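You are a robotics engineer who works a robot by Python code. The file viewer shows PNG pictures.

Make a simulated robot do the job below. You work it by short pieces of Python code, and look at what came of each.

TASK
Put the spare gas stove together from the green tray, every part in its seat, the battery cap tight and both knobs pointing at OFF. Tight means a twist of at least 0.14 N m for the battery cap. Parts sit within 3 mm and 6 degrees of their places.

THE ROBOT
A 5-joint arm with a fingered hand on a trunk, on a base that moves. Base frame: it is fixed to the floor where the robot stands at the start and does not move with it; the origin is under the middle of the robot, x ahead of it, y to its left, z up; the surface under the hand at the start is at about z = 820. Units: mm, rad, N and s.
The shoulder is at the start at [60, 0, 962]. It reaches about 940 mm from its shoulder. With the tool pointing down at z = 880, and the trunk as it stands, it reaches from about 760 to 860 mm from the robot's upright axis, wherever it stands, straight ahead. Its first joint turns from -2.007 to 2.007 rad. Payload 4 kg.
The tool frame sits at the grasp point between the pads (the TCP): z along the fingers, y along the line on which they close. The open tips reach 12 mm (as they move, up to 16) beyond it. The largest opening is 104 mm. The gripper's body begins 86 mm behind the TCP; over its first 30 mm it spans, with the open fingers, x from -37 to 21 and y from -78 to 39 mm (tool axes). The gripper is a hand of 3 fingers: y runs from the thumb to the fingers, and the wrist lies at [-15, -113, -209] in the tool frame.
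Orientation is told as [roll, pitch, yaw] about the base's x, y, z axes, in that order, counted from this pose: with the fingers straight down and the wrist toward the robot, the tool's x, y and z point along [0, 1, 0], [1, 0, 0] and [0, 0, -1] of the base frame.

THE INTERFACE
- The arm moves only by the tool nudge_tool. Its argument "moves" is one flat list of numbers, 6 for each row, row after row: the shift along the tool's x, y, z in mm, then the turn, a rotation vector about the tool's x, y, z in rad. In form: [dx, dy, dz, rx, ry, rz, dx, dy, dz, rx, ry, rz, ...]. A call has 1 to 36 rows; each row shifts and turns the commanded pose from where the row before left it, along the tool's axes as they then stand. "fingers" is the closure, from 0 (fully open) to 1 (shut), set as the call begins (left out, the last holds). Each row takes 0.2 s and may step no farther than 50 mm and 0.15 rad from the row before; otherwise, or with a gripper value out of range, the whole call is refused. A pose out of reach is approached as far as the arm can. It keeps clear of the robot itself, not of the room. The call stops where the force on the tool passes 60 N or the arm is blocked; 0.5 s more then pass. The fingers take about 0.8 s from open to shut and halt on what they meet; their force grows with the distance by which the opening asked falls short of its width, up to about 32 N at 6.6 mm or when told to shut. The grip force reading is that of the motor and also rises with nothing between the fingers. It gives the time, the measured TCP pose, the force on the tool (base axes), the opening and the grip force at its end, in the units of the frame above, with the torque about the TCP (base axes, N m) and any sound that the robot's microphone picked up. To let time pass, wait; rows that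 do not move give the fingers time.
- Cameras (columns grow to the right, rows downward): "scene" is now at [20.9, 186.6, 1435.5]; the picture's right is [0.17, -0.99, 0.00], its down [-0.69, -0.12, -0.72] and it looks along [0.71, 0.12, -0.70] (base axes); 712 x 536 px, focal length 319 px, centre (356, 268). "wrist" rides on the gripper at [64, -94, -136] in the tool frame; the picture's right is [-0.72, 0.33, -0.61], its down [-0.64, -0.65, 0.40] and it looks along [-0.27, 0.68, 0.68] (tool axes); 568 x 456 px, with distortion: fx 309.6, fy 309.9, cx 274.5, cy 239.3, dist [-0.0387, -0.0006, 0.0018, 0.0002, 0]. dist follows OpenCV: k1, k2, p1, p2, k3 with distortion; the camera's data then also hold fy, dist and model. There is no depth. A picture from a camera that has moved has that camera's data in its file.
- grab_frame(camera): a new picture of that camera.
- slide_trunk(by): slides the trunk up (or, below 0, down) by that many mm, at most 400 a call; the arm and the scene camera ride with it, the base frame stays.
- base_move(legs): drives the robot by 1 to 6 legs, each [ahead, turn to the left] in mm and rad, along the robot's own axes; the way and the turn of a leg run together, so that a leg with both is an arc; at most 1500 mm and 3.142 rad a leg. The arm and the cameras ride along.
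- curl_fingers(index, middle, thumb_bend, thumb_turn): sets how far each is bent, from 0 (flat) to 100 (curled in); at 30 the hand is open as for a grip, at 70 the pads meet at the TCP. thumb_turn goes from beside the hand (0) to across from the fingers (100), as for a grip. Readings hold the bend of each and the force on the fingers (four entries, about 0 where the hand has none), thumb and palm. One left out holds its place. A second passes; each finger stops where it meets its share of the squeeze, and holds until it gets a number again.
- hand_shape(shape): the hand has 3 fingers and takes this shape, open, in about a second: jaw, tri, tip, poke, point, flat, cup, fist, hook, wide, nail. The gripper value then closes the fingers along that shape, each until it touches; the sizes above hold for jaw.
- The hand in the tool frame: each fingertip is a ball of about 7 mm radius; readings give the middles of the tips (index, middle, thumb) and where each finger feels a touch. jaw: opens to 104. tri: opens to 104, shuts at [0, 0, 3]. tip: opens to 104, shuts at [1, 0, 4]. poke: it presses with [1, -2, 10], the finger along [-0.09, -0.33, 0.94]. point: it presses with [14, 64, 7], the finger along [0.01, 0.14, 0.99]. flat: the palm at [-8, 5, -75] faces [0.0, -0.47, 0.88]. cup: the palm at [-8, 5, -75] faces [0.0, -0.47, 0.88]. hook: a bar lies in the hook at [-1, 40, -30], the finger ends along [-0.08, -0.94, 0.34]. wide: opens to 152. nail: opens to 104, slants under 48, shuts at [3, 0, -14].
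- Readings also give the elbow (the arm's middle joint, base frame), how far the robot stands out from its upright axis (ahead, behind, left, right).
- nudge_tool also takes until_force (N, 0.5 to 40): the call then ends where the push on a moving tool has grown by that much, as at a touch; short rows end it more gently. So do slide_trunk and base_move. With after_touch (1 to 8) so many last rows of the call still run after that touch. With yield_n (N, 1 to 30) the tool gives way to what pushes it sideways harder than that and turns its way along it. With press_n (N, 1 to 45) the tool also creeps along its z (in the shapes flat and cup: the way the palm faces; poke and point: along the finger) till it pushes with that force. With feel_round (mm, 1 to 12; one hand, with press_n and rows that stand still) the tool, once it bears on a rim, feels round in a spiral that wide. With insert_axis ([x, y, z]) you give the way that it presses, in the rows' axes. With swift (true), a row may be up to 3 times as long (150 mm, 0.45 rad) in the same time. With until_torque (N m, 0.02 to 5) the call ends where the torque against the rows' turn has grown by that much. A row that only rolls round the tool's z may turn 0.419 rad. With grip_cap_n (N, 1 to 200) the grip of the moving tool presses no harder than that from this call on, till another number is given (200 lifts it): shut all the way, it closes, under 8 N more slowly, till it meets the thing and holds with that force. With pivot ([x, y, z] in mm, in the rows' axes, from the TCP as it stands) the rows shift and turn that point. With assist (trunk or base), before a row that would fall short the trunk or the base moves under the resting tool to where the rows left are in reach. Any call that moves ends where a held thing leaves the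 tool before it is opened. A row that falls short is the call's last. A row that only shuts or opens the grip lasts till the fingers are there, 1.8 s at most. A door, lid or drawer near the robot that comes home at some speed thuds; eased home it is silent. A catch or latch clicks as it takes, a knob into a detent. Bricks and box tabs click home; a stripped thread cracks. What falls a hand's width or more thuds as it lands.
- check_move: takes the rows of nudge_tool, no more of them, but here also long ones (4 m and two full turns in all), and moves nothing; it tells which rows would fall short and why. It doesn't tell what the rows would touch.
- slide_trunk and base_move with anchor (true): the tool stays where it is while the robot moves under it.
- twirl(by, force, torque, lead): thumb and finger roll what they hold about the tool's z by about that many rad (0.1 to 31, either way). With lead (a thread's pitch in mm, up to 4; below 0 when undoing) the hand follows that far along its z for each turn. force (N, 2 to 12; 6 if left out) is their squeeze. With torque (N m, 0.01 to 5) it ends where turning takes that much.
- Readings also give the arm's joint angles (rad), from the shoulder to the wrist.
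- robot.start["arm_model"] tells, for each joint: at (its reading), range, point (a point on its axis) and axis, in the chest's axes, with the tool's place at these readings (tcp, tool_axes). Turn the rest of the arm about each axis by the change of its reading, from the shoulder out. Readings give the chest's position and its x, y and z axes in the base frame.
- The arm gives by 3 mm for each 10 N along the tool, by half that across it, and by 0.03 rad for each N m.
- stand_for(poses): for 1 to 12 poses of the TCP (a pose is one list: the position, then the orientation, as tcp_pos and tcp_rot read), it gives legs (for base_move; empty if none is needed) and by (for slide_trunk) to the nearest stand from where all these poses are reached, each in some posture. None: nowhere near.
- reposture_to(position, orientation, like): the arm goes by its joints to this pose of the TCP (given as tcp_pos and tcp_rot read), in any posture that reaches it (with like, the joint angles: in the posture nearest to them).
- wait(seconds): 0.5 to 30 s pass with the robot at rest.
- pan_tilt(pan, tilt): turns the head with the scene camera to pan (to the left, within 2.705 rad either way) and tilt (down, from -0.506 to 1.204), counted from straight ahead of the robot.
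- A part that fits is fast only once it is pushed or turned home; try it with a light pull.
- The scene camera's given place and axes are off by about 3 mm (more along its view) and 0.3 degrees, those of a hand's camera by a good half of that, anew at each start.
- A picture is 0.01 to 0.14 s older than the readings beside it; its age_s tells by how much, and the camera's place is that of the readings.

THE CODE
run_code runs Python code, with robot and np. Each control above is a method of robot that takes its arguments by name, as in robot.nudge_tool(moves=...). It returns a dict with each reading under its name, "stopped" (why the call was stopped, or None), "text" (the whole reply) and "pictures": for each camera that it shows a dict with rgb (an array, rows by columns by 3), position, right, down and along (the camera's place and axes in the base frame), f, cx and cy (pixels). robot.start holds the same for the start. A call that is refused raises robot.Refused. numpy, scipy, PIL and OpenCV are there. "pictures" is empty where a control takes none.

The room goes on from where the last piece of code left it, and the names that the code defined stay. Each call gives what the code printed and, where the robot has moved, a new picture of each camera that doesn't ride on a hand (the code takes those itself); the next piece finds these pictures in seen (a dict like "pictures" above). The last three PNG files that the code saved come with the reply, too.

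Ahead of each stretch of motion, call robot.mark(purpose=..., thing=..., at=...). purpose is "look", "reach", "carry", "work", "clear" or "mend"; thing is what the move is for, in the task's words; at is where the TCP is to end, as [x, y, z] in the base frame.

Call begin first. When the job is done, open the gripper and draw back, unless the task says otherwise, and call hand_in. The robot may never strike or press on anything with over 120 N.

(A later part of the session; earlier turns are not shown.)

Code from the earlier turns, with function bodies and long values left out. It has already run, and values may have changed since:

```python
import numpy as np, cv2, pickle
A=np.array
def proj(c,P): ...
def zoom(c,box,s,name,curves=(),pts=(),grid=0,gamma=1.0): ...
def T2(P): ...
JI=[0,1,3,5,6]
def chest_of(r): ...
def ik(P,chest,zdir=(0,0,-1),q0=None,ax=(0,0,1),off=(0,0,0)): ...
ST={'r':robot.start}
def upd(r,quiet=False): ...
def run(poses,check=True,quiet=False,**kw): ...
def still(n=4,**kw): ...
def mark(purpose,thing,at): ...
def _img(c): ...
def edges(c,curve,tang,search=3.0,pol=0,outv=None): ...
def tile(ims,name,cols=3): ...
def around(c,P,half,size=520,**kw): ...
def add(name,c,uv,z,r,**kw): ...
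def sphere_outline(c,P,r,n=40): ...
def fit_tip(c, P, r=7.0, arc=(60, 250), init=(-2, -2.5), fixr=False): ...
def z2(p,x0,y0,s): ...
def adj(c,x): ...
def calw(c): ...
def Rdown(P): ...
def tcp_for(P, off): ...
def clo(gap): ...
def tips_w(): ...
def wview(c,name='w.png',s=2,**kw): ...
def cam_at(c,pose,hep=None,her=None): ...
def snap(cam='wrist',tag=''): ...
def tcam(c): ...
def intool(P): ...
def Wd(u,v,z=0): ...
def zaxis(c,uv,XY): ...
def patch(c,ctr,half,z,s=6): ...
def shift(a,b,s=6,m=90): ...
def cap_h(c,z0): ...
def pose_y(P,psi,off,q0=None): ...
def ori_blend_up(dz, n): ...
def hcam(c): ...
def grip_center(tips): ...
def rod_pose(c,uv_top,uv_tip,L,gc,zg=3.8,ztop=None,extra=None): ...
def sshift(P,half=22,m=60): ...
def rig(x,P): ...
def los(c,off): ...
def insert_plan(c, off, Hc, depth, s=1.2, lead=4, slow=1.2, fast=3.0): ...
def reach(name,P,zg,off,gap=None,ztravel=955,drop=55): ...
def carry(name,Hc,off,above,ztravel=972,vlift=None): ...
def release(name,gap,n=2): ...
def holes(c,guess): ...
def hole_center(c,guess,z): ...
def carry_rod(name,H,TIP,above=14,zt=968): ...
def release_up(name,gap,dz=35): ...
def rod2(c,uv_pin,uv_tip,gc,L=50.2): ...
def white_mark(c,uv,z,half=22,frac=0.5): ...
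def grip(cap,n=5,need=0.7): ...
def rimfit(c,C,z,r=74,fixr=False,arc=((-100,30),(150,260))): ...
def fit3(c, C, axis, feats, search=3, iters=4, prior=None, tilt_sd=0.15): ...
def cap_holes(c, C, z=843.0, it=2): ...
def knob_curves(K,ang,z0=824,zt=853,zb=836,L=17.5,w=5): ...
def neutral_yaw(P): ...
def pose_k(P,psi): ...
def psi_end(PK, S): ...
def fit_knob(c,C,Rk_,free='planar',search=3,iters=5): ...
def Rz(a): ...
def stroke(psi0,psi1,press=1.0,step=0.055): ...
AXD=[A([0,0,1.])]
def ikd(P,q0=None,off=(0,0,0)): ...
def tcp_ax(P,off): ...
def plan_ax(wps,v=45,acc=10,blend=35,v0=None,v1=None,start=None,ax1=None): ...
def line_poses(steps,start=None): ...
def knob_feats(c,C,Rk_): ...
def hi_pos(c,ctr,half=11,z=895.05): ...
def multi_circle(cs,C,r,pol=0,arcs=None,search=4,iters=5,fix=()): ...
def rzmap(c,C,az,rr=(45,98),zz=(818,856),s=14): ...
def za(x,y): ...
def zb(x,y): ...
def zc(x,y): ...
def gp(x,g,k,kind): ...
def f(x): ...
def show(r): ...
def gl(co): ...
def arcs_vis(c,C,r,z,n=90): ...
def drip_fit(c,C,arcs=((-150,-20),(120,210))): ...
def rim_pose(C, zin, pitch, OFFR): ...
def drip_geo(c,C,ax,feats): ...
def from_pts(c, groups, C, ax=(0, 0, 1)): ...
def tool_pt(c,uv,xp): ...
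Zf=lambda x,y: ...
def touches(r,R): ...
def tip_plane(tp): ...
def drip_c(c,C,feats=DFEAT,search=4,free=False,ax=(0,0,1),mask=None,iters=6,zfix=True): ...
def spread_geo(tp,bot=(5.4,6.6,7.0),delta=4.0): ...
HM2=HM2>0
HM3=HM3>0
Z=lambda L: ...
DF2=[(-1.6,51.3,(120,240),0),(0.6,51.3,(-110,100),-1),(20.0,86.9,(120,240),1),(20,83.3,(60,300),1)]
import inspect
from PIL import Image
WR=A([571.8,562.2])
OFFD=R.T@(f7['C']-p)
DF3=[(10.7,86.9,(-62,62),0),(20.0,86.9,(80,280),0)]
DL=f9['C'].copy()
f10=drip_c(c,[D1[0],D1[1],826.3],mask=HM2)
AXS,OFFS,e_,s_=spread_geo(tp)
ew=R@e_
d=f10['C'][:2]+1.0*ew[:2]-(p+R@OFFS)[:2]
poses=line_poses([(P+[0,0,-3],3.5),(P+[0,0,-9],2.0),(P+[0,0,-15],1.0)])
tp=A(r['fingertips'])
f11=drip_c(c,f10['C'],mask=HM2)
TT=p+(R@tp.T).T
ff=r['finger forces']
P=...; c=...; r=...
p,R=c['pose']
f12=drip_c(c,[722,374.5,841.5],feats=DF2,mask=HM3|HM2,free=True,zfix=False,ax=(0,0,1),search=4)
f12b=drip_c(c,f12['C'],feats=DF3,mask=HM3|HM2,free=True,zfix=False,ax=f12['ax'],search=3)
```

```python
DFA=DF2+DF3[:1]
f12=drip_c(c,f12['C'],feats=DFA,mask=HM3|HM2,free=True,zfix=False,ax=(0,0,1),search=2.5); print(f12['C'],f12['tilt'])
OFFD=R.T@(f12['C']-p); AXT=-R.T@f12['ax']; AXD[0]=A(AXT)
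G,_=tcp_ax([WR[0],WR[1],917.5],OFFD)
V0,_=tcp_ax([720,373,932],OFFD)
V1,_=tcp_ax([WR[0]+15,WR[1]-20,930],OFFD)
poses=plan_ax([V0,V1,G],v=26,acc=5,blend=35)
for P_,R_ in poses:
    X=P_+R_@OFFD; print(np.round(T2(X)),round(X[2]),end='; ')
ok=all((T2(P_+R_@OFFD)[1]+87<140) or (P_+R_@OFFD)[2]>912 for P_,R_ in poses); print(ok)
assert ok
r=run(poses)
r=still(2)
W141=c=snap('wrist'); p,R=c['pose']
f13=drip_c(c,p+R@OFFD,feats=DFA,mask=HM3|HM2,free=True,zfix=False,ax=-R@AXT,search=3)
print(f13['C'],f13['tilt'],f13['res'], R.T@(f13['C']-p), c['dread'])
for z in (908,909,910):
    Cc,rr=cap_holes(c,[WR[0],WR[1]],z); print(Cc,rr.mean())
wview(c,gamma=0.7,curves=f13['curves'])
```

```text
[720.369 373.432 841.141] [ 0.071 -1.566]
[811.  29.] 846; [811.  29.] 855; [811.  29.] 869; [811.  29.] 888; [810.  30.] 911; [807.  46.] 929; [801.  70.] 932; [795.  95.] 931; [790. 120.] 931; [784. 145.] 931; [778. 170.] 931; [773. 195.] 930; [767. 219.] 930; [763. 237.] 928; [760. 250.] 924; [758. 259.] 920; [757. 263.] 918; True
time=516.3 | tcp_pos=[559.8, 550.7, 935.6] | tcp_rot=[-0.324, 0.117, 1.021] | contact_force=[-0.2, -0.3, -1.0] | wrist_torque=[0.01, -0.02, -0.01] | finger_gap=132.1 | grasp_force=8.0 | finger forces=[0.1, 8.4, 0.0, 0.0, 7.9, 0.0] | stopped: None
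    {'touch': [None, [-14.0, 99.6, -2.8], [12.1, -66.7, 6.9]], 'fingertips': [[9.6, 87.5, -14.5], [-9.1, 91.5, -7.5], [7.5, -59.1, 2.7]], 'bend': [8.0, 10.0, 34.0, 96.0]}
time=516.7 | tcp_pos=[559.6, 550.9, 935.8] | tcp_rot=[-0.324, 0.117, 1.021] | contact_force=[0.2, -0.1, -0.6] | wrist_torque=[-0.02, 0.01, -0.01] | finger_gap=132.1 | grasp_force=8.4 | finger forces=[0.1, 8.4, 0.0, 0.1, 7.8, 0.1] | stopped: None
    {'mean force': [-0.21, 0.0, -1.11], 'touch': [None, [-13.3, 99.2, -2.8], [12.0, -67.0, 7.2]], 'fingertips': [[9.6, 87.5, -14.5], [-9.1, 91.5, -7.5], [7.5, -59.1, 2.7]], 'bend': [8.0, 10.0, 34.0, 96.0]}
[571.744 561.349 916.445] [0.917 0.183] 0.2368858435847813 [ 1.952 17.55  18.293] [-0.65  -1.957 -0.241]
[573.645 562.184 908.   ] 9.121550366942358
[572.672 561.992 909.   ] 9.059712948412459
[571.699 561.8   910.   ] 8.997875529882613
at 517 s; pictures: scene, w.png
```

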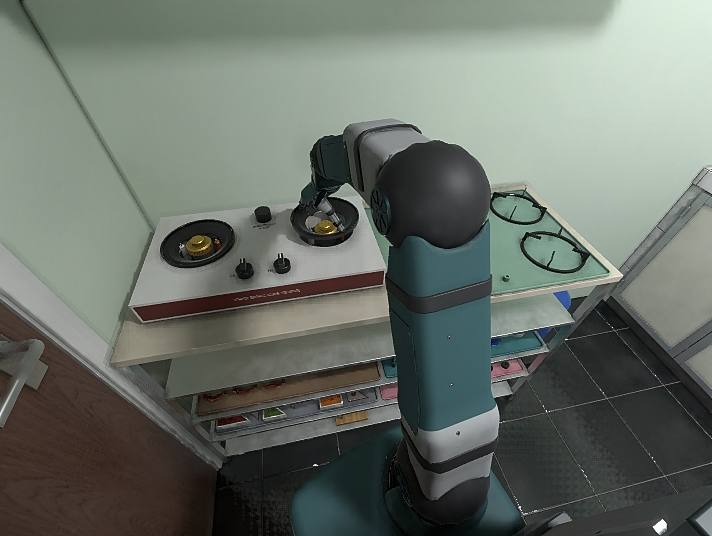

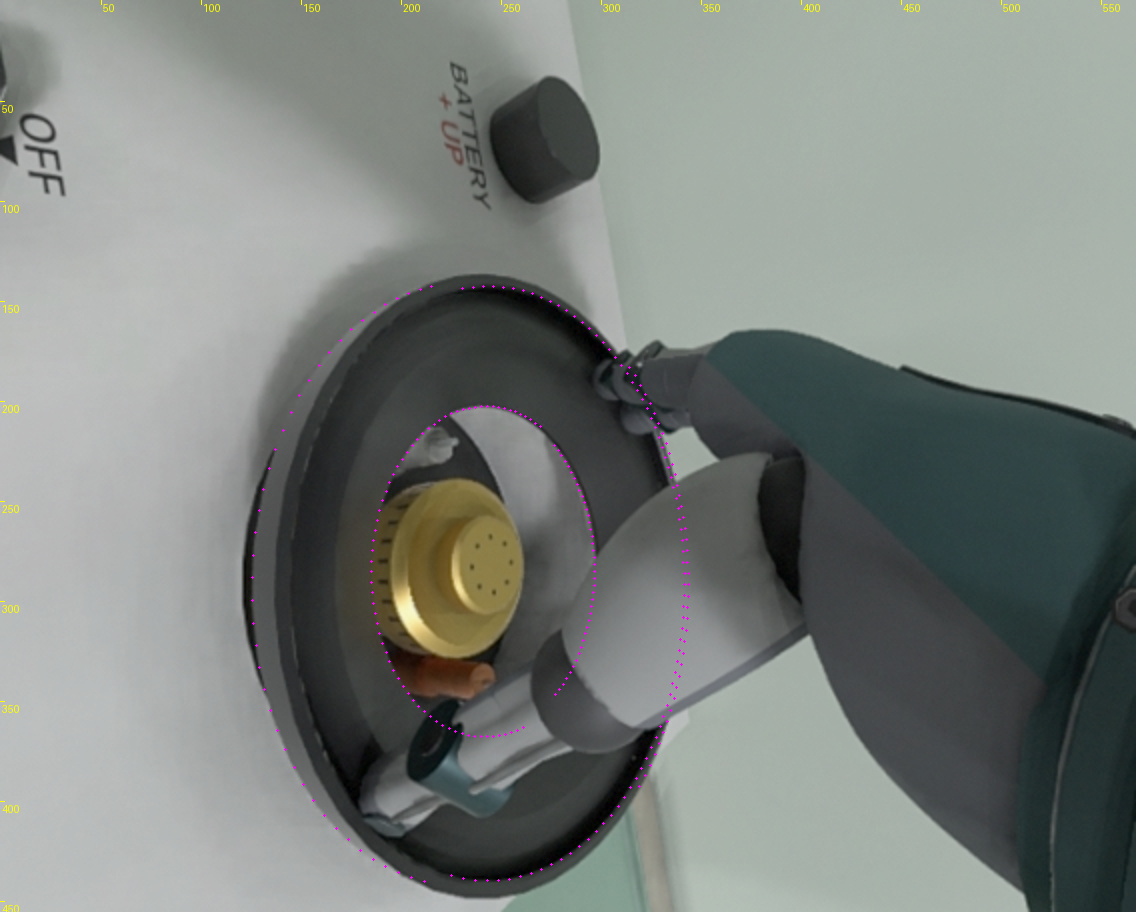

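```python
def lower(c,f_,tgt,zs,uf,off=None):
    global OFFD,AXT
    p,R=c['pose']; OFFD=R.T@(f_['C']-p); AXT=-R.T@f_['ax']; AXD[0]=A(AXT)
    P0=ST['cmd'][0]+ST['cmd'][1]@OFFD; t2=P0[:2]+A(tgt)[:2]-f_['C'][:2]; dz=P0[2]-f_['C'][2]
    poses=[]; a0=ST['cmd'][1].T@A([0,0,-1.]); ch=chest_of(ST['r']); q=A(ST['r']['joint angles'])[JI]
    for i,z in enumerate(zs):
        g=min(1,(i+1)/2); a=a0*(1-g)+AXD[0]*g; P_=A([*(P0[:2]*(1-g)+t2*g),z+dz])
        q,R2,e=ik(P_,ch,(0,0,-1),q,ax=a/np.linalg.norm(a),off=OFFD); assert e<0.3; poses.append((P_-R2@OFFD,R2))
    return run(poses,until_force=uf)
r=lower(c,f13,[572.6,562.0],[913,908.5,904,900,896.5,893.5,891,889,887.5,886.3,885.2,884.2,883.2,882.2,881.2],4.0)
r=still(2)
W142=c=snap('wrist'); p,R=c['pose']; print('ref',p+R@OFFD)
f14=drip_c(c,p+R@OFFD,feats=DFA,mask=HM3|HM2,free=True,zfix=False,ax=(0,0,1),search=3)
print(f14['C'],f14['tilt'],f14['res'], R.T@(f14['C']-p), c['dread'])
for z in (908,909,910):
    Cc,rr=cap_holes(c,[WR[0],WR[1]],z); print(Cc,rr.mean())
wview(c,gamma=0.7,curves=f14['curves'])
```

```text
time=520.4 | tcp_pos=[560.2, 553.7, 905.1] | tcp_rot=[-0.339, 0.1, 1.03] | contact_force=[-0.7, 0.0, 1.2] | wrist_torque=[-0.04, 0.06, -0.01] | finger_gap=129.8 | grasp_force=4.9 | finger forces=[1.1, 4.6, 0.1, 0.0, 4.1, 0.0] | stopped: stopped in row 15: the force on the tool changed by as much as was asked; the commanded pose now lies on the row's line, as far along as the tool got
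    {'touch': [[10.6, 87.3, -8.4], [-18.0, 100.1, -4.0], [10.4, -63.7, 8.4]], 'fingertips': [[9.1, 86.2, -13.9], [-15.0, 92.7, -7.9], [8.1, -57.7, 2.4]], 'bend': [8.0, 9.0, 32.0, 95.0]}
   aim [561.51 551.87 903.56] [-0.335  0.107  1.03 ]  meas-aim [-1.31  1.83  1.54]  aim-tracked [0.27 0.27 2.93]
time=521.3 | tcp_pos=[561.5, 552.8, 904.1] | tcp_rot=[-0.335, 0.099, 1.028] | contact_force=[-1.0, -0.7, 4.0] | wrist_torque=[0.23, -0.18, -0.1] | finger_gap=130.4 | grasp_force=7.7 | finger forces=[0.2, 7.4, 0.0, 0.1, 7.1, 0.1] | stopped: None
    {'mean force': [-0.86, -0.4, 1.22], 'touch': [[11.3, 85.0, -6.4], [-7.0, 100.0, -3.9], [3.3, -68.0, 6.3]], 'fingertips': [[8.5, 85.2, -11.6], [-7.4, 93.4, -8.6], [-1.1, -59.8, 0.8]], 'bend': [10.0, 10.0, 27.0, 100.0]}
ref [572.965 563.243 884.257]
[571.467 562.566 887.429] [0.849 1.965] 0.1722617816784639 [ 1.843 15.873 15.14 ] [ 0.258  0.085 -1.04 ]
[573.096 562.499 908.   ] 9.064729115917448
[571.82  562.246 909.   ] 8.984332075925312
[570.543 561.993 910.   ] 8.90393503593322
at 521 s; pictures: scene, w.png
```

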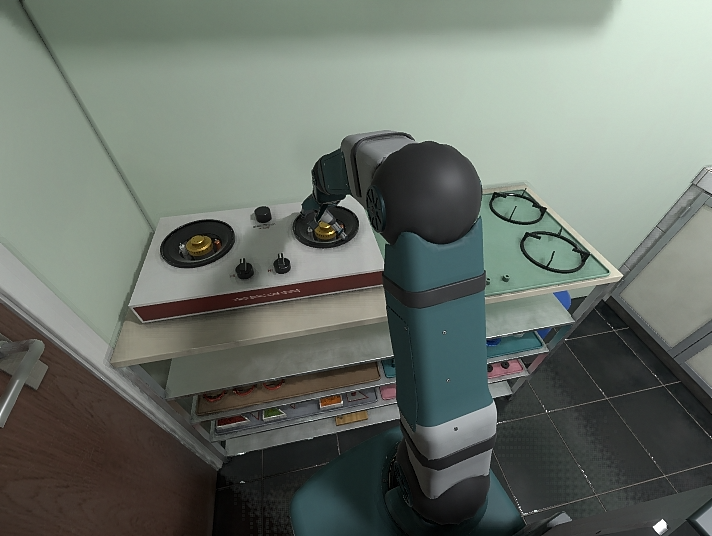

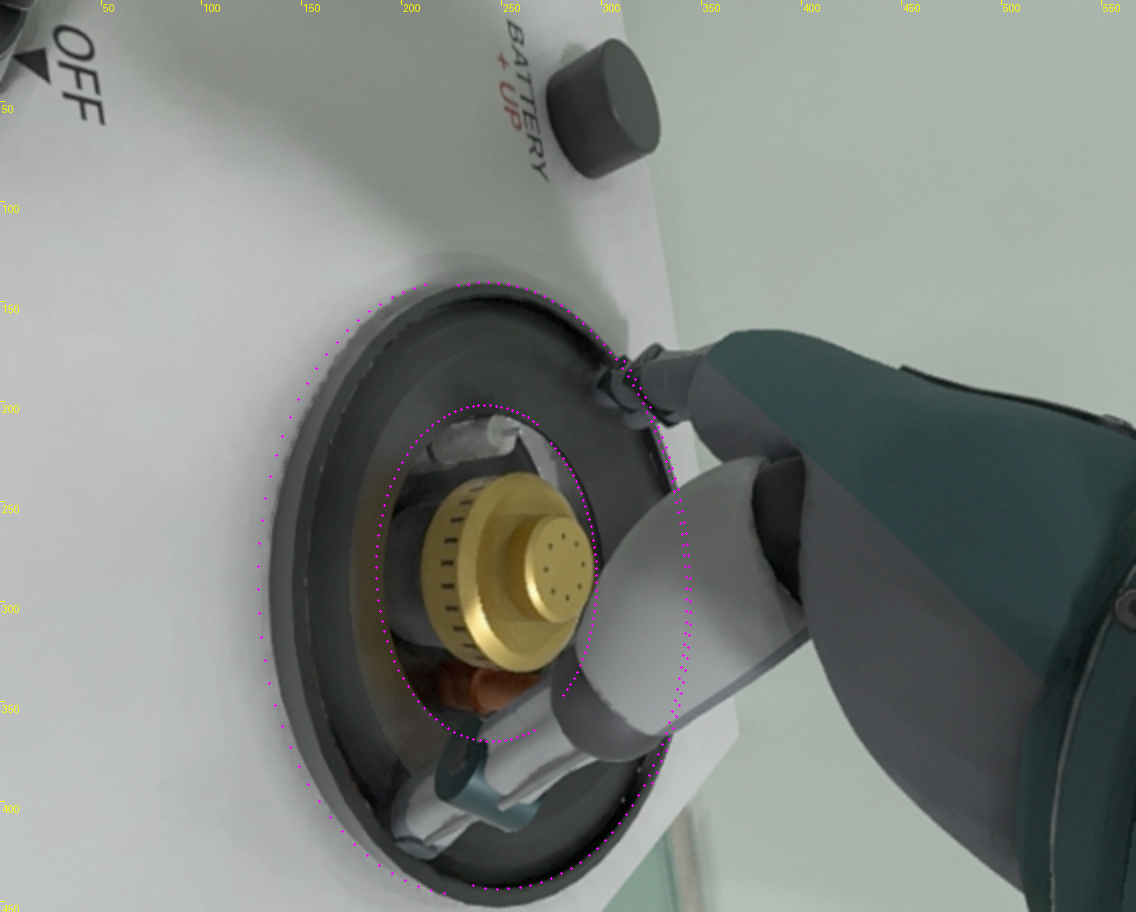

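```python
for g in ([575,559,884],[573,561,884.5],[577,560,884.5]):
    f14=drip_c(c,g,feats=DF3,mask=HM3|HM2,free=True,zfix=False,ax=(0,0,1),search=6)
    print(f14['C'],f14['tilt'],f14['res'])
f15=drip_c(c,f14['C'],feats=DFA,mask=HM3|HM2,free=True,zfix=False,ax=f14['ax'],search=2)
print(f15['C'],f15['tilt'],f15['res'])
wview(c,gamma=0.7,curves=f15['curves'])
```

```text
[574.064 560.005 885.888] [0.395 1.094] 0.22797964258130443
[575.111 561.125 885.674] [0.644 1.87 ] 0.08665763707722043
[575.094 561.099 885.692] [0.662 1.851] 0.09566513671711674
[575.766 561.218 884.957] [0.331 1.595] 0.2884221081844297
at 521 s; pictures: w.png
```

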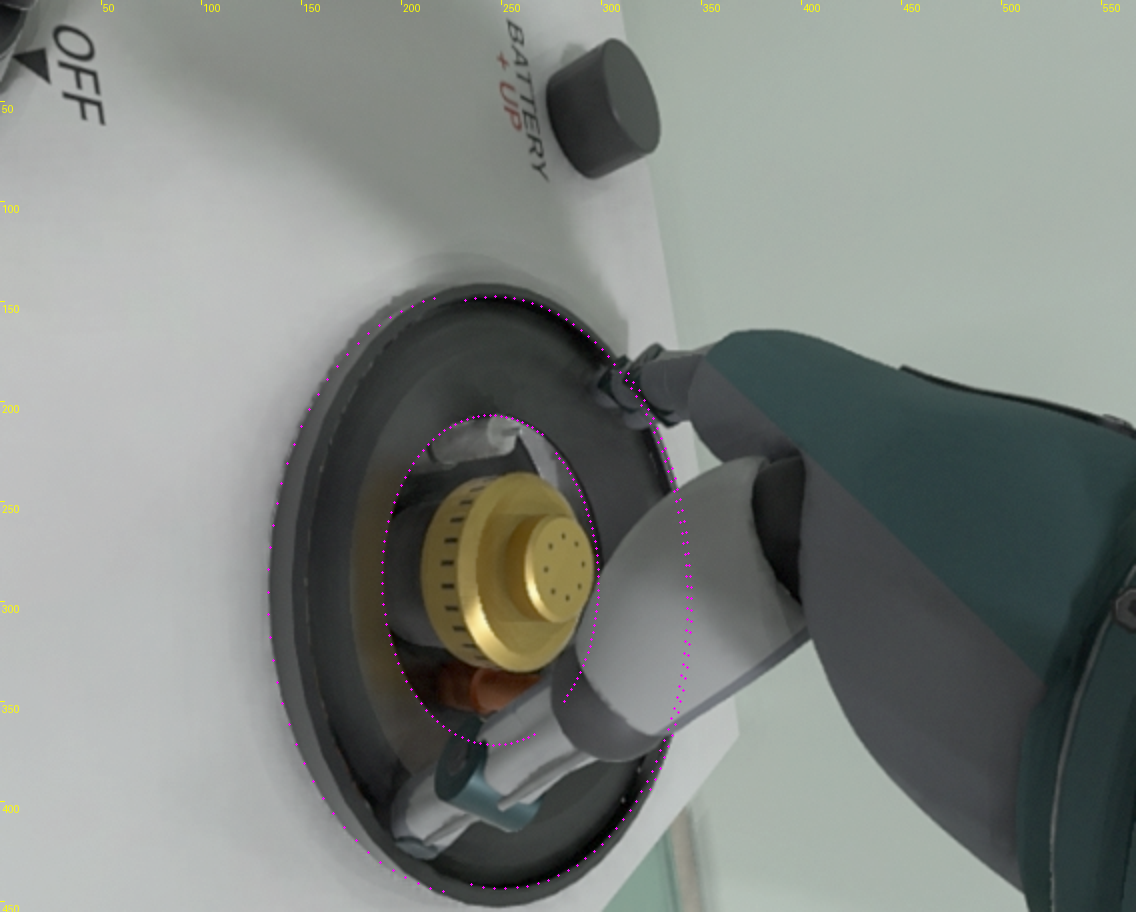

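```python
W143=c=snap('wrist'); p,R=c['pose']; print(c['dread'],c.get('age_s'))
f14=drip_c(c,[575,561,885.5],feats=DF3,mask=HM3|HM2,free=True,zfix=False,ax=(0,0,1),search=4)
print(f14['C'],f14['tilt'],f14['res'])
f15=drip_c(c,f14['C'],feats=DFA,mask=HM3|HM2,free=True,zfix=False,ax=f14['ax'],search=2)
print(f15['C'],f15['tilt'],f15['res'])
for z in (908,909,910):
    Cc,rr=cap_holes(c,[WR[0],WR[1]],z); print(Cc,rr.mean())
zoom(c,(110,120,360,456),3,'z.png',curves=f14['curves'],gamma=0.7)
```

```text
[ 0.258  0.085 -1.04 ] 0.029
[575.067 561.112 885.699] [0.671 1.871] 0.10884426161967209
[575.3   561.155 884.907] [0.824 1.863] 0.22796428566323115
[573.102 562.497 908.   ] 9.05779508347161
[571.826 562.244 909.   ] 8.9774595429106
[570.549 561.991 910.   ] 8.897124002349614
at 521 s; pictures: z.png
```

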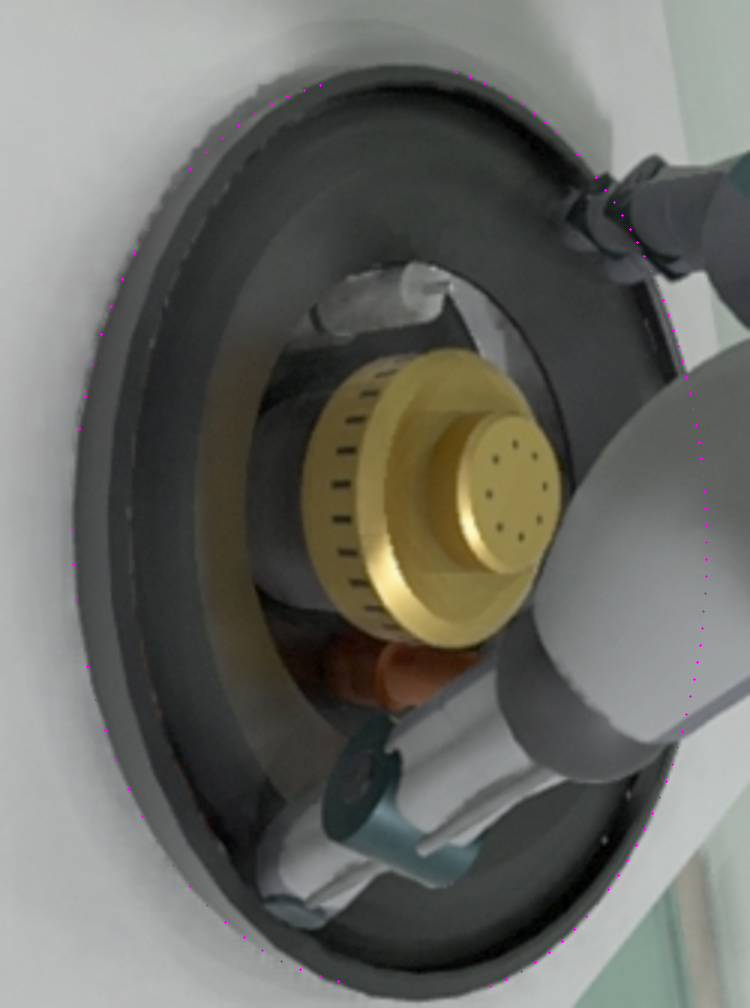

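```python
f_=dict(f14); f_['ax']=A([0.008,0.027,1]); f_['ax']/=np.linalg.norm(f_['ax'])
r=lower(c,f_,[573.2,562.4],[885.2,884.6,884.2],4.0)
r=still(1)
W144=c=snap('wrist'); p,R=c['pose']; print(c['dread'])
f14=drip_c(c,[573.5,562,884.5],feats=DF3,mask=HM3|HM2,free=True,zfix=False,ax=(0,0,1),search=5)
print(f14['C'],f14['tilt'],f14['res'])
for z in (908,909):
    Cc,rr=cap_holes(c,[WR[0],WR[1]],z); print(Cc,rr.mean())
zoom(c,(110,120,360,456),3,'z.png',curves=f14['curves'],gamma=0.7)
```

```text
time=522.1 | tcp_pos=[558.5, 555.1, 902.1] | tcp_rot=[-0.326, 0.072, 1.003] | contact_force=[-1.4, 0.7, 0.8] | wrist_torque=[0.05, 0.0, 0.02] | finger_gap=132.9 | grasp_force=7.1 | finger forces=[0.2, 7.0, 0.0, 0.0, 6.8, 0.0] | stopped: None
    {'touch': [None, [-10.0, 99.3, -4.0], [2.5, -68.1, 5.8]], 'fingertips': [[9.5, 86.4, -12.5], [-11.3, 91.5, -7.9], [-0.7, -61.0, 0.7]], 'bend': [9.0, 10.0, 24.0, 100.0]}
   aim [559.18 552.99 901.5 ] [-0.328  0.077  1.005]  meas-aim [-0.68  2.11  0.6 ]  aim-tracked [-0.07  0.   -0.16]
time=522.4 | tcp_pos=[558.7, 555.0, 902.2] | tcp_rot=[-0.326, 0.074, 1.007] | contact_force=[-1.6, 0.4, -0.5] | wrist_torque=[0.02, -0.02, -0.01] | finger_gap=132.9 | grasp_force=7.1 | finger forces=[0.1, 6.7, 0.0, 0.0, 6.9, 0.1] | stopped: None
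    {'mean force': [-0.61, 0.51, -0.35], 'touch': [None, [-9.5, 98.4, -3.8], [3.1, -69.0, 4.8]], 'fingertips': [[9.5, 86.4, -12.5], [-11.3, 91.5, -7.9], [-0.7, -61.0, 0.7]], 'bend': [9.0, 10.0, 24.0, 100.0]}
[ 1.642  0.326 -1.081]
[573.645 560.906 884.535] [0.131 0.29 ] 0.10748196107754283
[574.378 562.733 908.   ] 9.144553562325978
[573.006 562.48  909.   ] 9.060562386283847
at 522 s; pictures: scene, z.png
```

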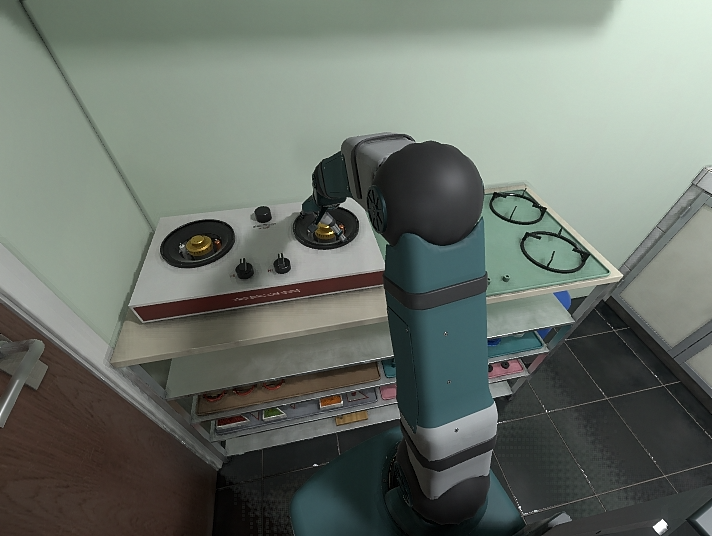

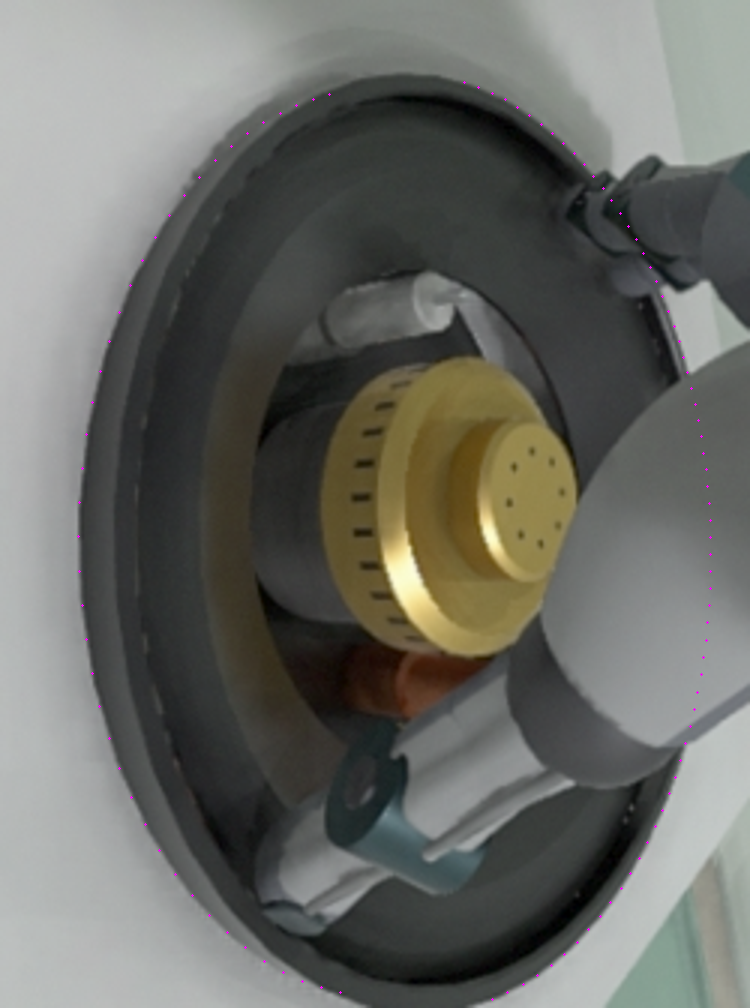

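```python
P=ST['cmd'][0].copy()
mark('clear','drip tray',P+[6,-22,50])
r=robot.curl_fingers(middle=14,thumb_bend=35,thumb_turn=100); upd(r)
assert max(r['finger forces'])<1.5
r=run(plan_ax([P+[0,0,24],P+[6,-22,52]],v=22,acc=8,blend=15))
W145=c=snap('wrist'); p,R=c['pose']
f16=drip_c(c,[573.5,561,884.5],feats=DF3,mask=HM2,free=True,zfix=False,ax=(0,0,1),search=4)
print(f16['C'],f16['tilt'],f16['res'], c['dread'])
for z in (908,909,910):
    Cc,rr=cap_holes(c,[WR[0],WR[1]],z); print(Cc,rr.mean())
wview(c,gamma=0.7,curves=f16['curves'])
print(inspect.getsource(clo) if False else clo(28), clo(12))
```

```text
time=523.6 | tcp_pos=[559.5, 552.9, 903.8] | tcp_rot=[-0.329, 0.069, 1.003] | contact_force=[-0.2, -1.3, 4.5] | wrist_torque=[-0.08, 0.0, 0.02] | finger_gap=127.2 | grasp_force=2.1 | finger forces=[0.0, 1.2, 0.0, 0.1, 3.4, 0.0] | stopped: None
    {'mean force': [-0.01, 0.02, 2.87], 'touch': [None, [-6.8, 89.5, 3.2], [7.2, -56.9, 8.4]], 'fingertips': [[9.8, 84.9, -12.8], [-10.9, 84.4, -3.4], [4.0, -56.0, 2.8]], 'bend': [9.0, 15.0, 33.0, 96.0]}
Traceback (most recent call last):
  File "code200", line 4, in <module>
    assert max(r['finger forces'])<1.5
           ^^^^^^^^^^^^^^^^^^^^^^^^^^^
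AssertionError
at 524 s; pictures: scene
```

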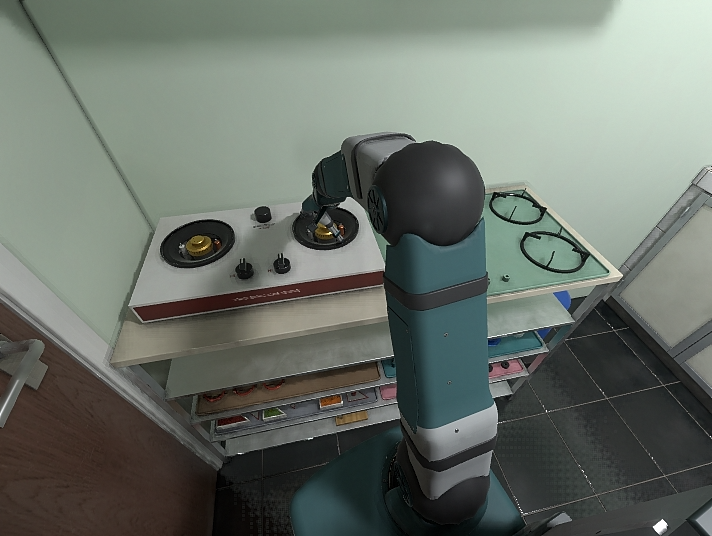

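```python
P=ST['cmd'][0].copy()
E=P+[6,-22,52]
r=run(plan_ax([P+[0,0,24],E],v=22,acc=6,blend=15))
if np.linalg.norm(ST['cmd'][0]-E)>5:
    r=run(plan_ax([A([P[0],P[1],max(P[2]+24,ST['cmd'][0][2]+1)]),E],v=22,acc=8,blend=15))
W145=c=snap('wrist'); p,R=c['pose']
f16=drip_c(c,[573.5,561,884.5],feats=DF3,mask=HM2,free=True,zfix=False,ax=(0,0,1),search=4)
print(f16['C'],f16['tilt'],f16['res'], c['dread'])
for z in (908,909,910):
    Cc,rr=cap_holes(c,[WR[0],WR[1]],z); print(Cc,rr.mean())
wview(c,gamma=0.7,curves=f16['curves'])
print(clo(28), clo(12))
```

```text
time=524.4 | tcp_pos=[559.2, 553.5, 906.9] | tcp_rot=[-0.328, 0.076, 1.006] | contact_force=[-0.2, 0.3, 0.3] | wrist_torque=[-0.01, -0.02, -0.05] | finger_gap=122.5 | grasp_force=0.1 | finger forces=[0.0, 0.0, 0.0, 0.0, 0.0, 0.0] | stopped: stopped in row 3: the held thing left the tool; the commanded pose is now the measured one
    {'fingertips': [[9.8, 84.9, -12.8], [-11.3, 85.9, -3.9], [-4.0, -49.8, 3.5]], 'bend': [9.0, 14.0, 33.0, 100.0]}
   aim [558.96 552.92 907.33] [-0.328  0.076  1.005]  meas-aim [ 0.24  0.58 -0.43]  aim-tracked [ -6.22  21.94 -46.17]
time=525.8 | tcp_pos=[564.5, 531.4, 953.1] | tcp_rot=[-0.333, 0.074, 0.972] | contact_force=[0.2, -0.4, -0.1] | wrist_torque=[0.0, 0.0, 0.0] | finger_gap=122.5 | grasp_force=0.0 | finger forces=[0.1, 0.1, 0.1, 0.1, 0.0, 0.1] | stopped: None
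    {'fingertips': [[10.3, 85.8, -13.0], [-11.3, 85.9, -3.9], [-4.0, -49.8, 3.5]], 'bend': [9.0, 14.0, 33.0, 100.0]}
[572.298 560.928 885.446] [0.395 0.068] 0.10381878292806555 [-0.903  0.166 -1.465]
[574.149 562.835 908.   ] 9.136181395849604
[573.259 562.555 909.   ] 9.079439150610352
[572.369 562.275 910.   ] 9.022696905371106
0.7307692307692308 0.8846153846153846
at 526 s; pictures: scene, w.png
```

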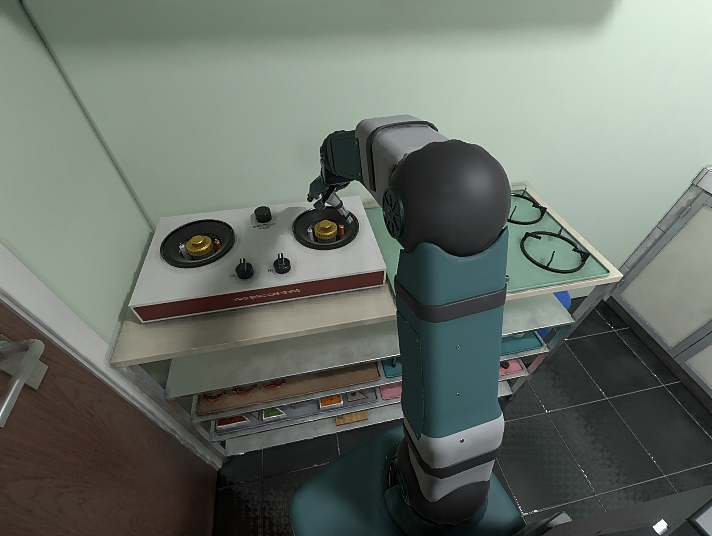

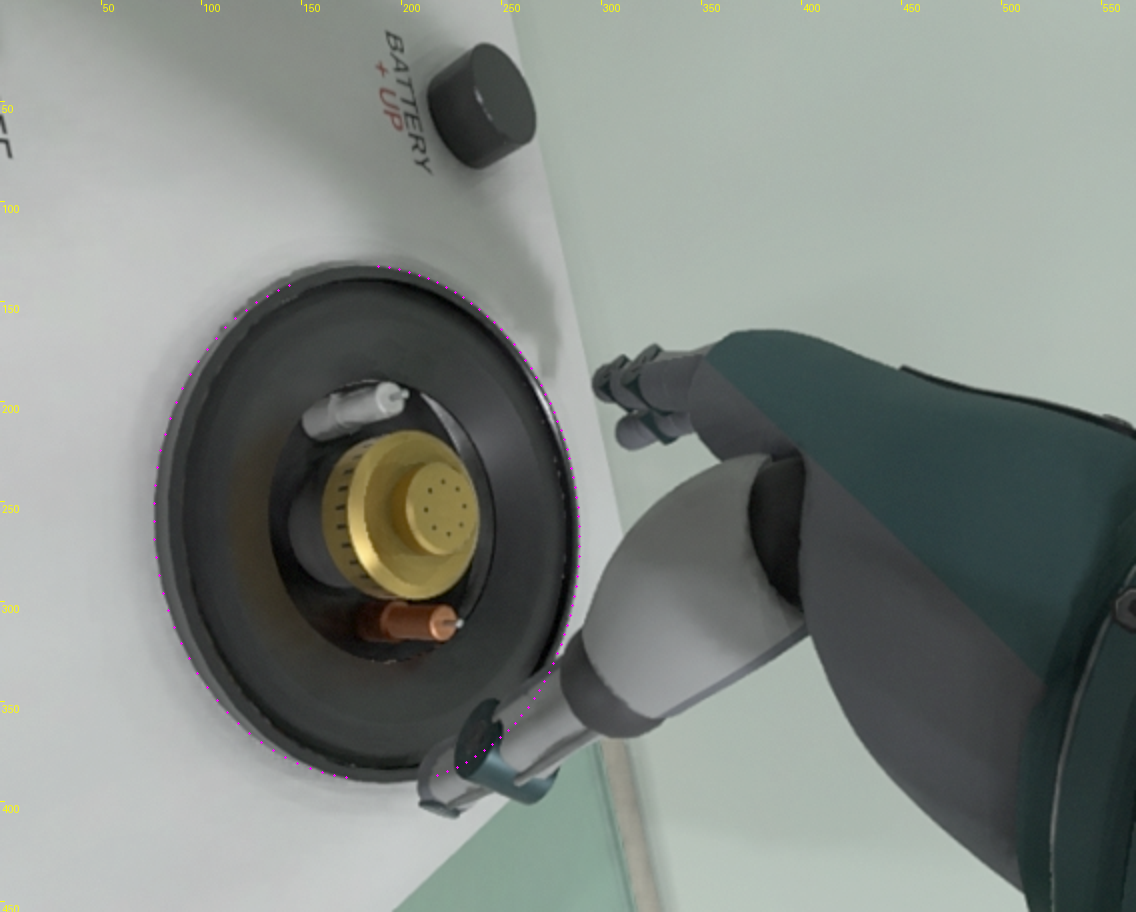

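```python
DR=f16['C'].copy(); CAPR=A([572.8,562.4])
def grate_wire(C,yaw,ax=(0,0,1)):
    # C: ring centre at its underside
    ax=A(ax,float); ax/=np.linalg.norm(ax); e1=A([np.cos(yaw),np.sin(yaw),0]); e1-=ax*(e1@ax); e1/=np.linalg.norm(e1); e2=np.cross(ax,e1)
    t=np.radians(np.arange(0,360,2.)); U=np.cos(t)[:,None]*e1+np.sin(t)[:,None]*e2; C=A(C,float)
    cur=[C+r_*U+h*ax for r_,h in ((74,0),(74,6),(82,0),(82,6))]
    for k in range(4):
        d=np.cos(k*np.pi/2)*e1+np.sin(k*np.pi/2)*e2
        pl=[(73,6),(73,26),(41,26),(41,35),(81,35),(81,6)]
        cur.append(np.vstack([np.linspace(C+a[0]*d+a[1]*ax,C+b[0]*d+b[1]*ax,14) for a,b in zip(pl,pl[1:])]))
    return cur
s=snap('scene')
G2=A([700.8,-51.8,824.5]); G1=A([891.1,22.7,824.5]); GY=np.radians(-20.3)
zoom(s,(500,180,610,290),9,'z.png',curves=grate_wire(G2,GY)+grate_wire(G1,GY),gamma=0.8)
def ik_yaw(P,yaw,off=(0,0,0),q=None):
    # pose with the closing line level and pointing along yaw; the roll about that line follows from the arm
    from scipy.optimize import brentq
    ch=chest_of(ST['r']); q0=A(ST['r']['joint angles'])[JI] if q is None else q
    def f_(a):
        q_,R_,e=ik(P,ch,(0,0,-1),q0,ax=A([np.sin(a),0,np.cos(a)]),off=off); return (np.arctan2(R_[1,1],R_[0,1])-yaw+np.pi)%(2*np.pi)-np.pi
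    a=brentq(f_,-0.5,0.5); axx=A([np.sin(a),0,np.cos(a)]); q_,R_,e=ik(P,ch,(0,0,-1),q0,ax=axx,off=off); return axx,R_,e,q_
bd=A([np.cos(GY+np.pi/2),np.sin(GY+np.pi/2),0])
PG=G2+59*bd+[0,0,30.5]
axx,R_,e,q_=ik_yaw(PG,GY,off=(0,0,2)); print(PG,axx,np.degrees(np.arcsin(axx[0])),e,q_)
for nm,Wc in (('L',DL),('R',DR)):
    for dy in (35,40,45,50):
        y=np.radians(25.36+dy); b=A([np.cos(y+np.pi/2),np.sin(y+np.pi/2),0]); P_=A([Wc[0],Wc[1],897+30.5])+59*b
        try:
            a2,R2,e2,_=ik_yaw(P_,y,off=(0,0,2)); print(nm,dy,np.round(np.degrees(np.arcsin(a2[0])),1),round(e2,2))
        except Exception as ex: print(nm,dy,'no')
```

```text
[721.269   3.535 855.   ] [0.015 0.    1.   ] 0.8828450040673895 2.605729056063387e-11 [ 1.025  0.73   1.299  0.466 -0.026]
L 35 -1.0 0.0
L 40 2.6 0.0
L 45 6.2 0.0
L 50 9.9 0.0
R 35 18.7 0.0
R 40 23.5 0.0
R 45 no
R 50 no
at 526 s; pictures: z.png
```

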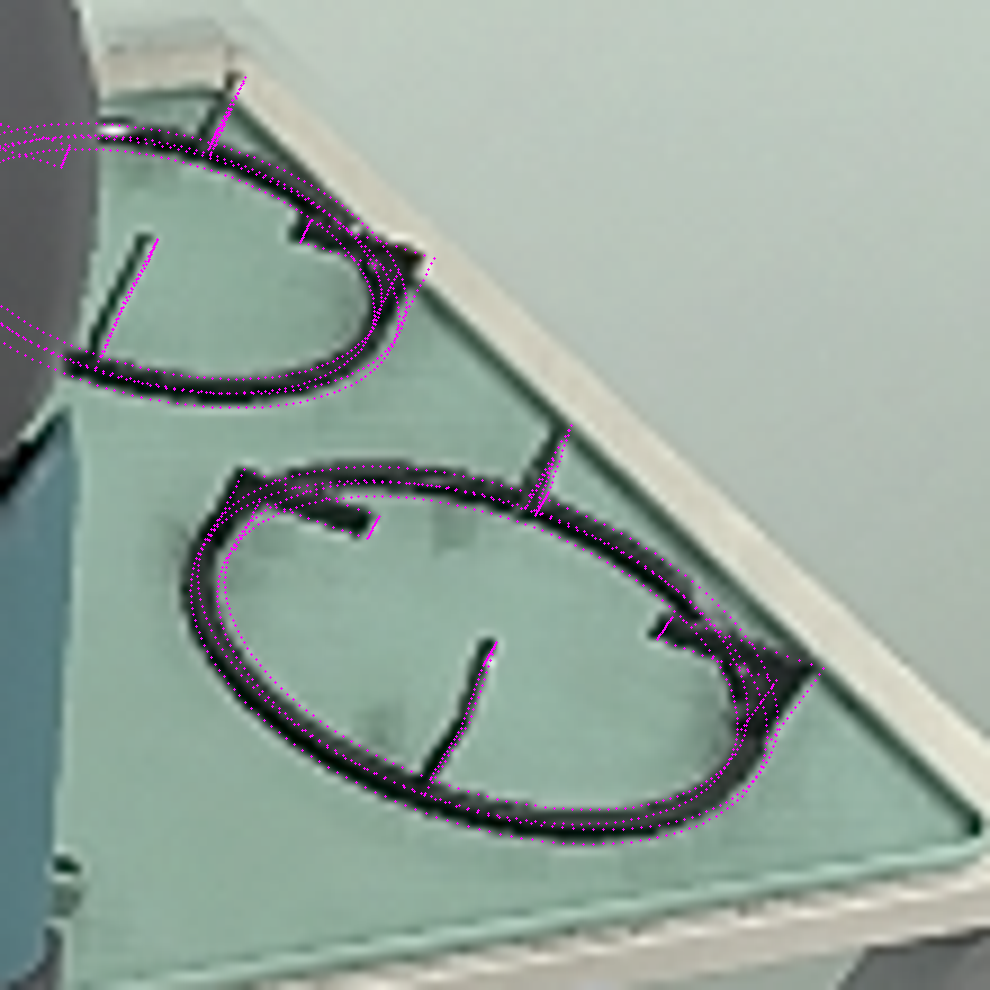

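```python
a=np.radians(2.0); AXD[0]=A([np.sin(a),0,np.cos(a)])
OFFB=A([0,0,2.0])
G,RG=tcp_ax(PG,OFFB)
mark('reach','pan support',G)
H=G+[0,0,26]
poses=plan_ax([A([660,290,948]),H+[-5,25,30],H],v=42,acc=10,blend=45)
r=run(poses,fingers=clo(26))
r=still(2)
print(r['shape'],r['fingertips'])
W146=c=snap('wrist'); p,R=c['pose']
wview(c,gamma=0.7,curves=grate_wire(G2,GY))
```

```text
time=529.6 | tcp_pos=[722.6, 3.8, 883.1] | tcp_rot=[-0.035, 0.002, -0.322] | contact_force=[-0.1, 0.0, 0.3] | wrist_torque=[0.01, -0.03, -0.02] | finger_gap=38.4 | grasp_force=0.1 | finger forces=[0.1, 0.0, 0.0, 0.0, 0.1, 0.0] | stopped: None
    {'fingertips': [[5.9, 25.6, 3.6], [-10.8, 26.2, 4.2], [0.0, -28.5, 3.2]], 'bend': [56.0, 55.0, 55.0, 100.0]}
time=530.1 | tcp_pos=[722.4, 3.6, 883.2] | tcp_rot=[-0.038, 0.002, -0.322] | contact_force=[0.5, 0.2, -0.5] | wrist_torque=[0.03, -0.02, -0.03] | finger_gap=38.4 | grasp_force=0.0 | finger forces=[0.0, 0.1, 0.0, 0.1, 0.0, 0.1] | stopped: None
    {'mean force': [0.12, 0.5, -0.06], 'fingertips': [[5.9, 25.6, 3.6], [-10.8, 26.2, 4.2], [0.0, -28.5, 3.2]], 'bend': [56.0, 55.0, 55.0, 100.0]}
wide [[5.9, 25.6, 3.6], [-10.8, 26.2, 4.2], [0.0, -28.5, 3.2]]
at 530 s; pictures: scene, w.png
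```

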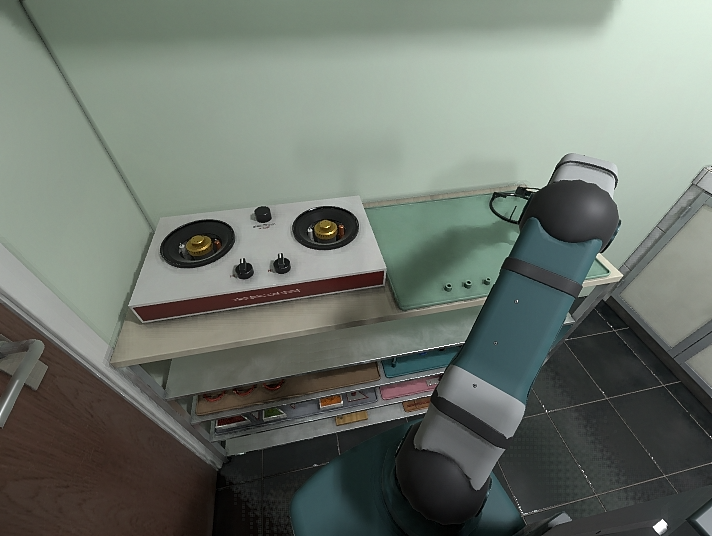

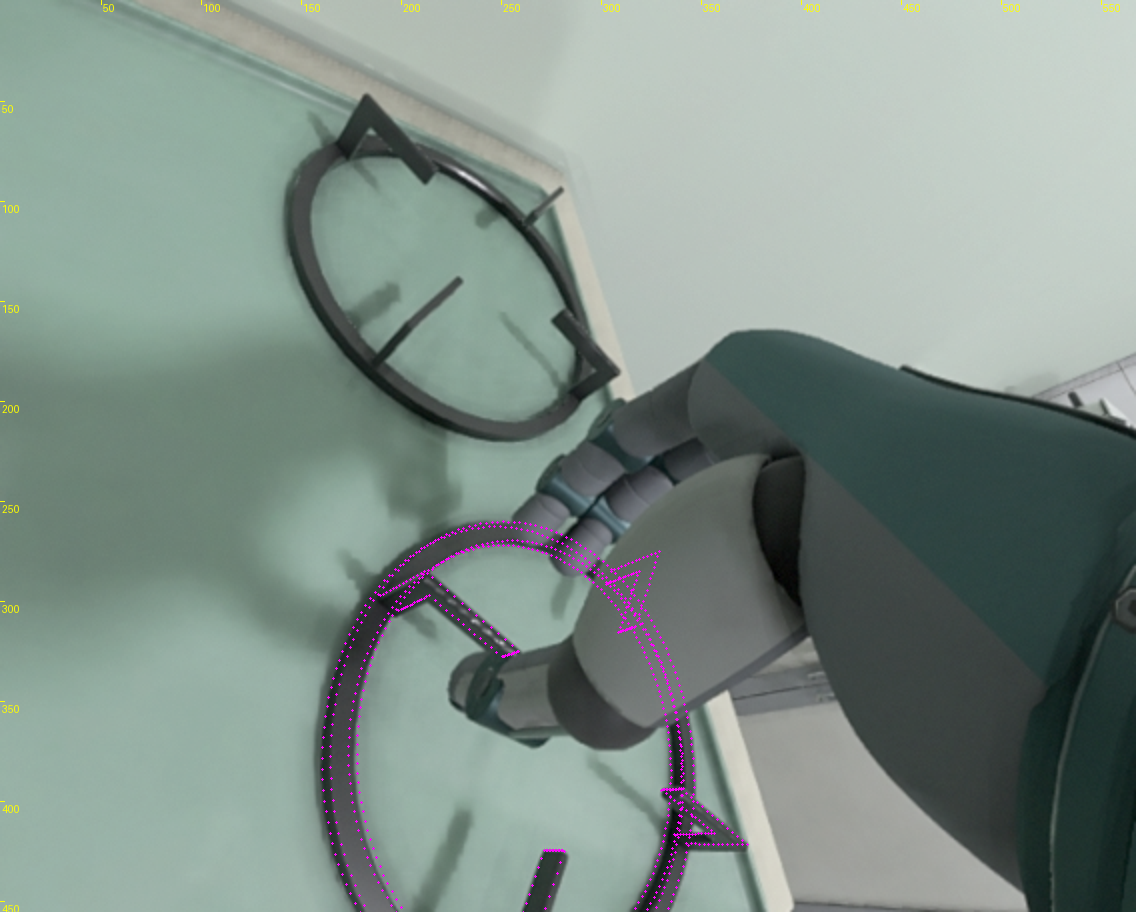

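```python
import cv2
def grate_polys(C,yaw,ax=(0,0,1),dims=None):
    ri,ro,h,p0,p1,b0,z0,z1,t_=dims or GDIM
    ax=A(ax,float); ax=ax/np.linalg.norm(ax); e1=A([np.cos(yaw),np.sin(yaw),0]); e1-=ax*(e1@ax); e1/=np.linalg.norm(e1); e2=np.cross(ax,e1); C=A(C,float)
    out=[]; T=np.radians(np.arange(0,361,5.)); U=np.cos(T)[:,None]*e1+np.sin(T)[:,None]*e2
    for i in range(len(T)-1):
        out.append(A([C+r_*U[j]+z*ax for r_ in (ri,ro) for j in (i,i+1) for z in (0,h)]))
    for k in range(4):
        d=np.cos(k*np.pi/2)*e1+np.sin(k*np.pi/2)*e2; n=np.cross(ax,d)
        for ra,rb,za,zb in ((p0,p1,h,z1),(b0,p1,z0,z1)):
            out.append(A([C+r_*d+z*ax+s_*t_/2*n for r_ in (ra,rb) for z in (za,zb) for s_ in (-1,1)]))
    return A(out)
GDIM=(74,82,6,73,81,41,26,35,3)
def grate_sil(c,C,yaw,ax=(0,0,1),dims=None,ss=3):
    Q=grate_polys(C,yaw,ax,dims); U=proj(c,Q.reshape(-1,3)).reshape(len(Q),8,2); H_,W_=c['rgb'].shape[:2]
    m=np.zeros((H_*ss,W_*ss),np.uint8)
    for u in U:
        if np.abs(u).max()>3000: continue
        cv2.fillConvexPoly(m,cv2.convexHull(np.round(((u+0.5)*ss-0.5)*16).astype(np.int32)),255,cv2.LINE_AA,4)
    return cv2.resize(m,(W_,H_),interpolation=cv2.INTER_AREA)/255.
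def outline(c,m,box,sc,name,gamma=0.7):
    x0,y0,x1,y1=box; im=(255*(c['rgb'][y0:y1,x0:x1]/255.)**gamma).astype(np.uint8); im=cv2.resize(im,None,fx=sc,fy=sc,interpolation=cv2.INTER_CUBIC)
    mm=cv2.resize(m[y0:y1,x0:x1].astype(np.float32),None,fx=sc,fy=sc,interpolation=cv2.INTER_CUBIC)
    cs,_=cv2.findContours((mm>0.5).astype(np.uint8),cv2.RETR_LIST,cv2.CHAIN_APPROX_NONE)
    for k in cs:
        for x,y in k[::3,0]: im[y,x]=(255,0,255)
    Image.fromarray(im).save(name)
m=grate_sil(c,G2,GY); outline(c,m,(150,245,390,456),5,'z.png')
m1=grate_sil(c,G1,GY); outline(c,m1,(130,35,330,235),5,'z2.png')
```

```text
at 530 s; pictures: z.png, z2.png
```

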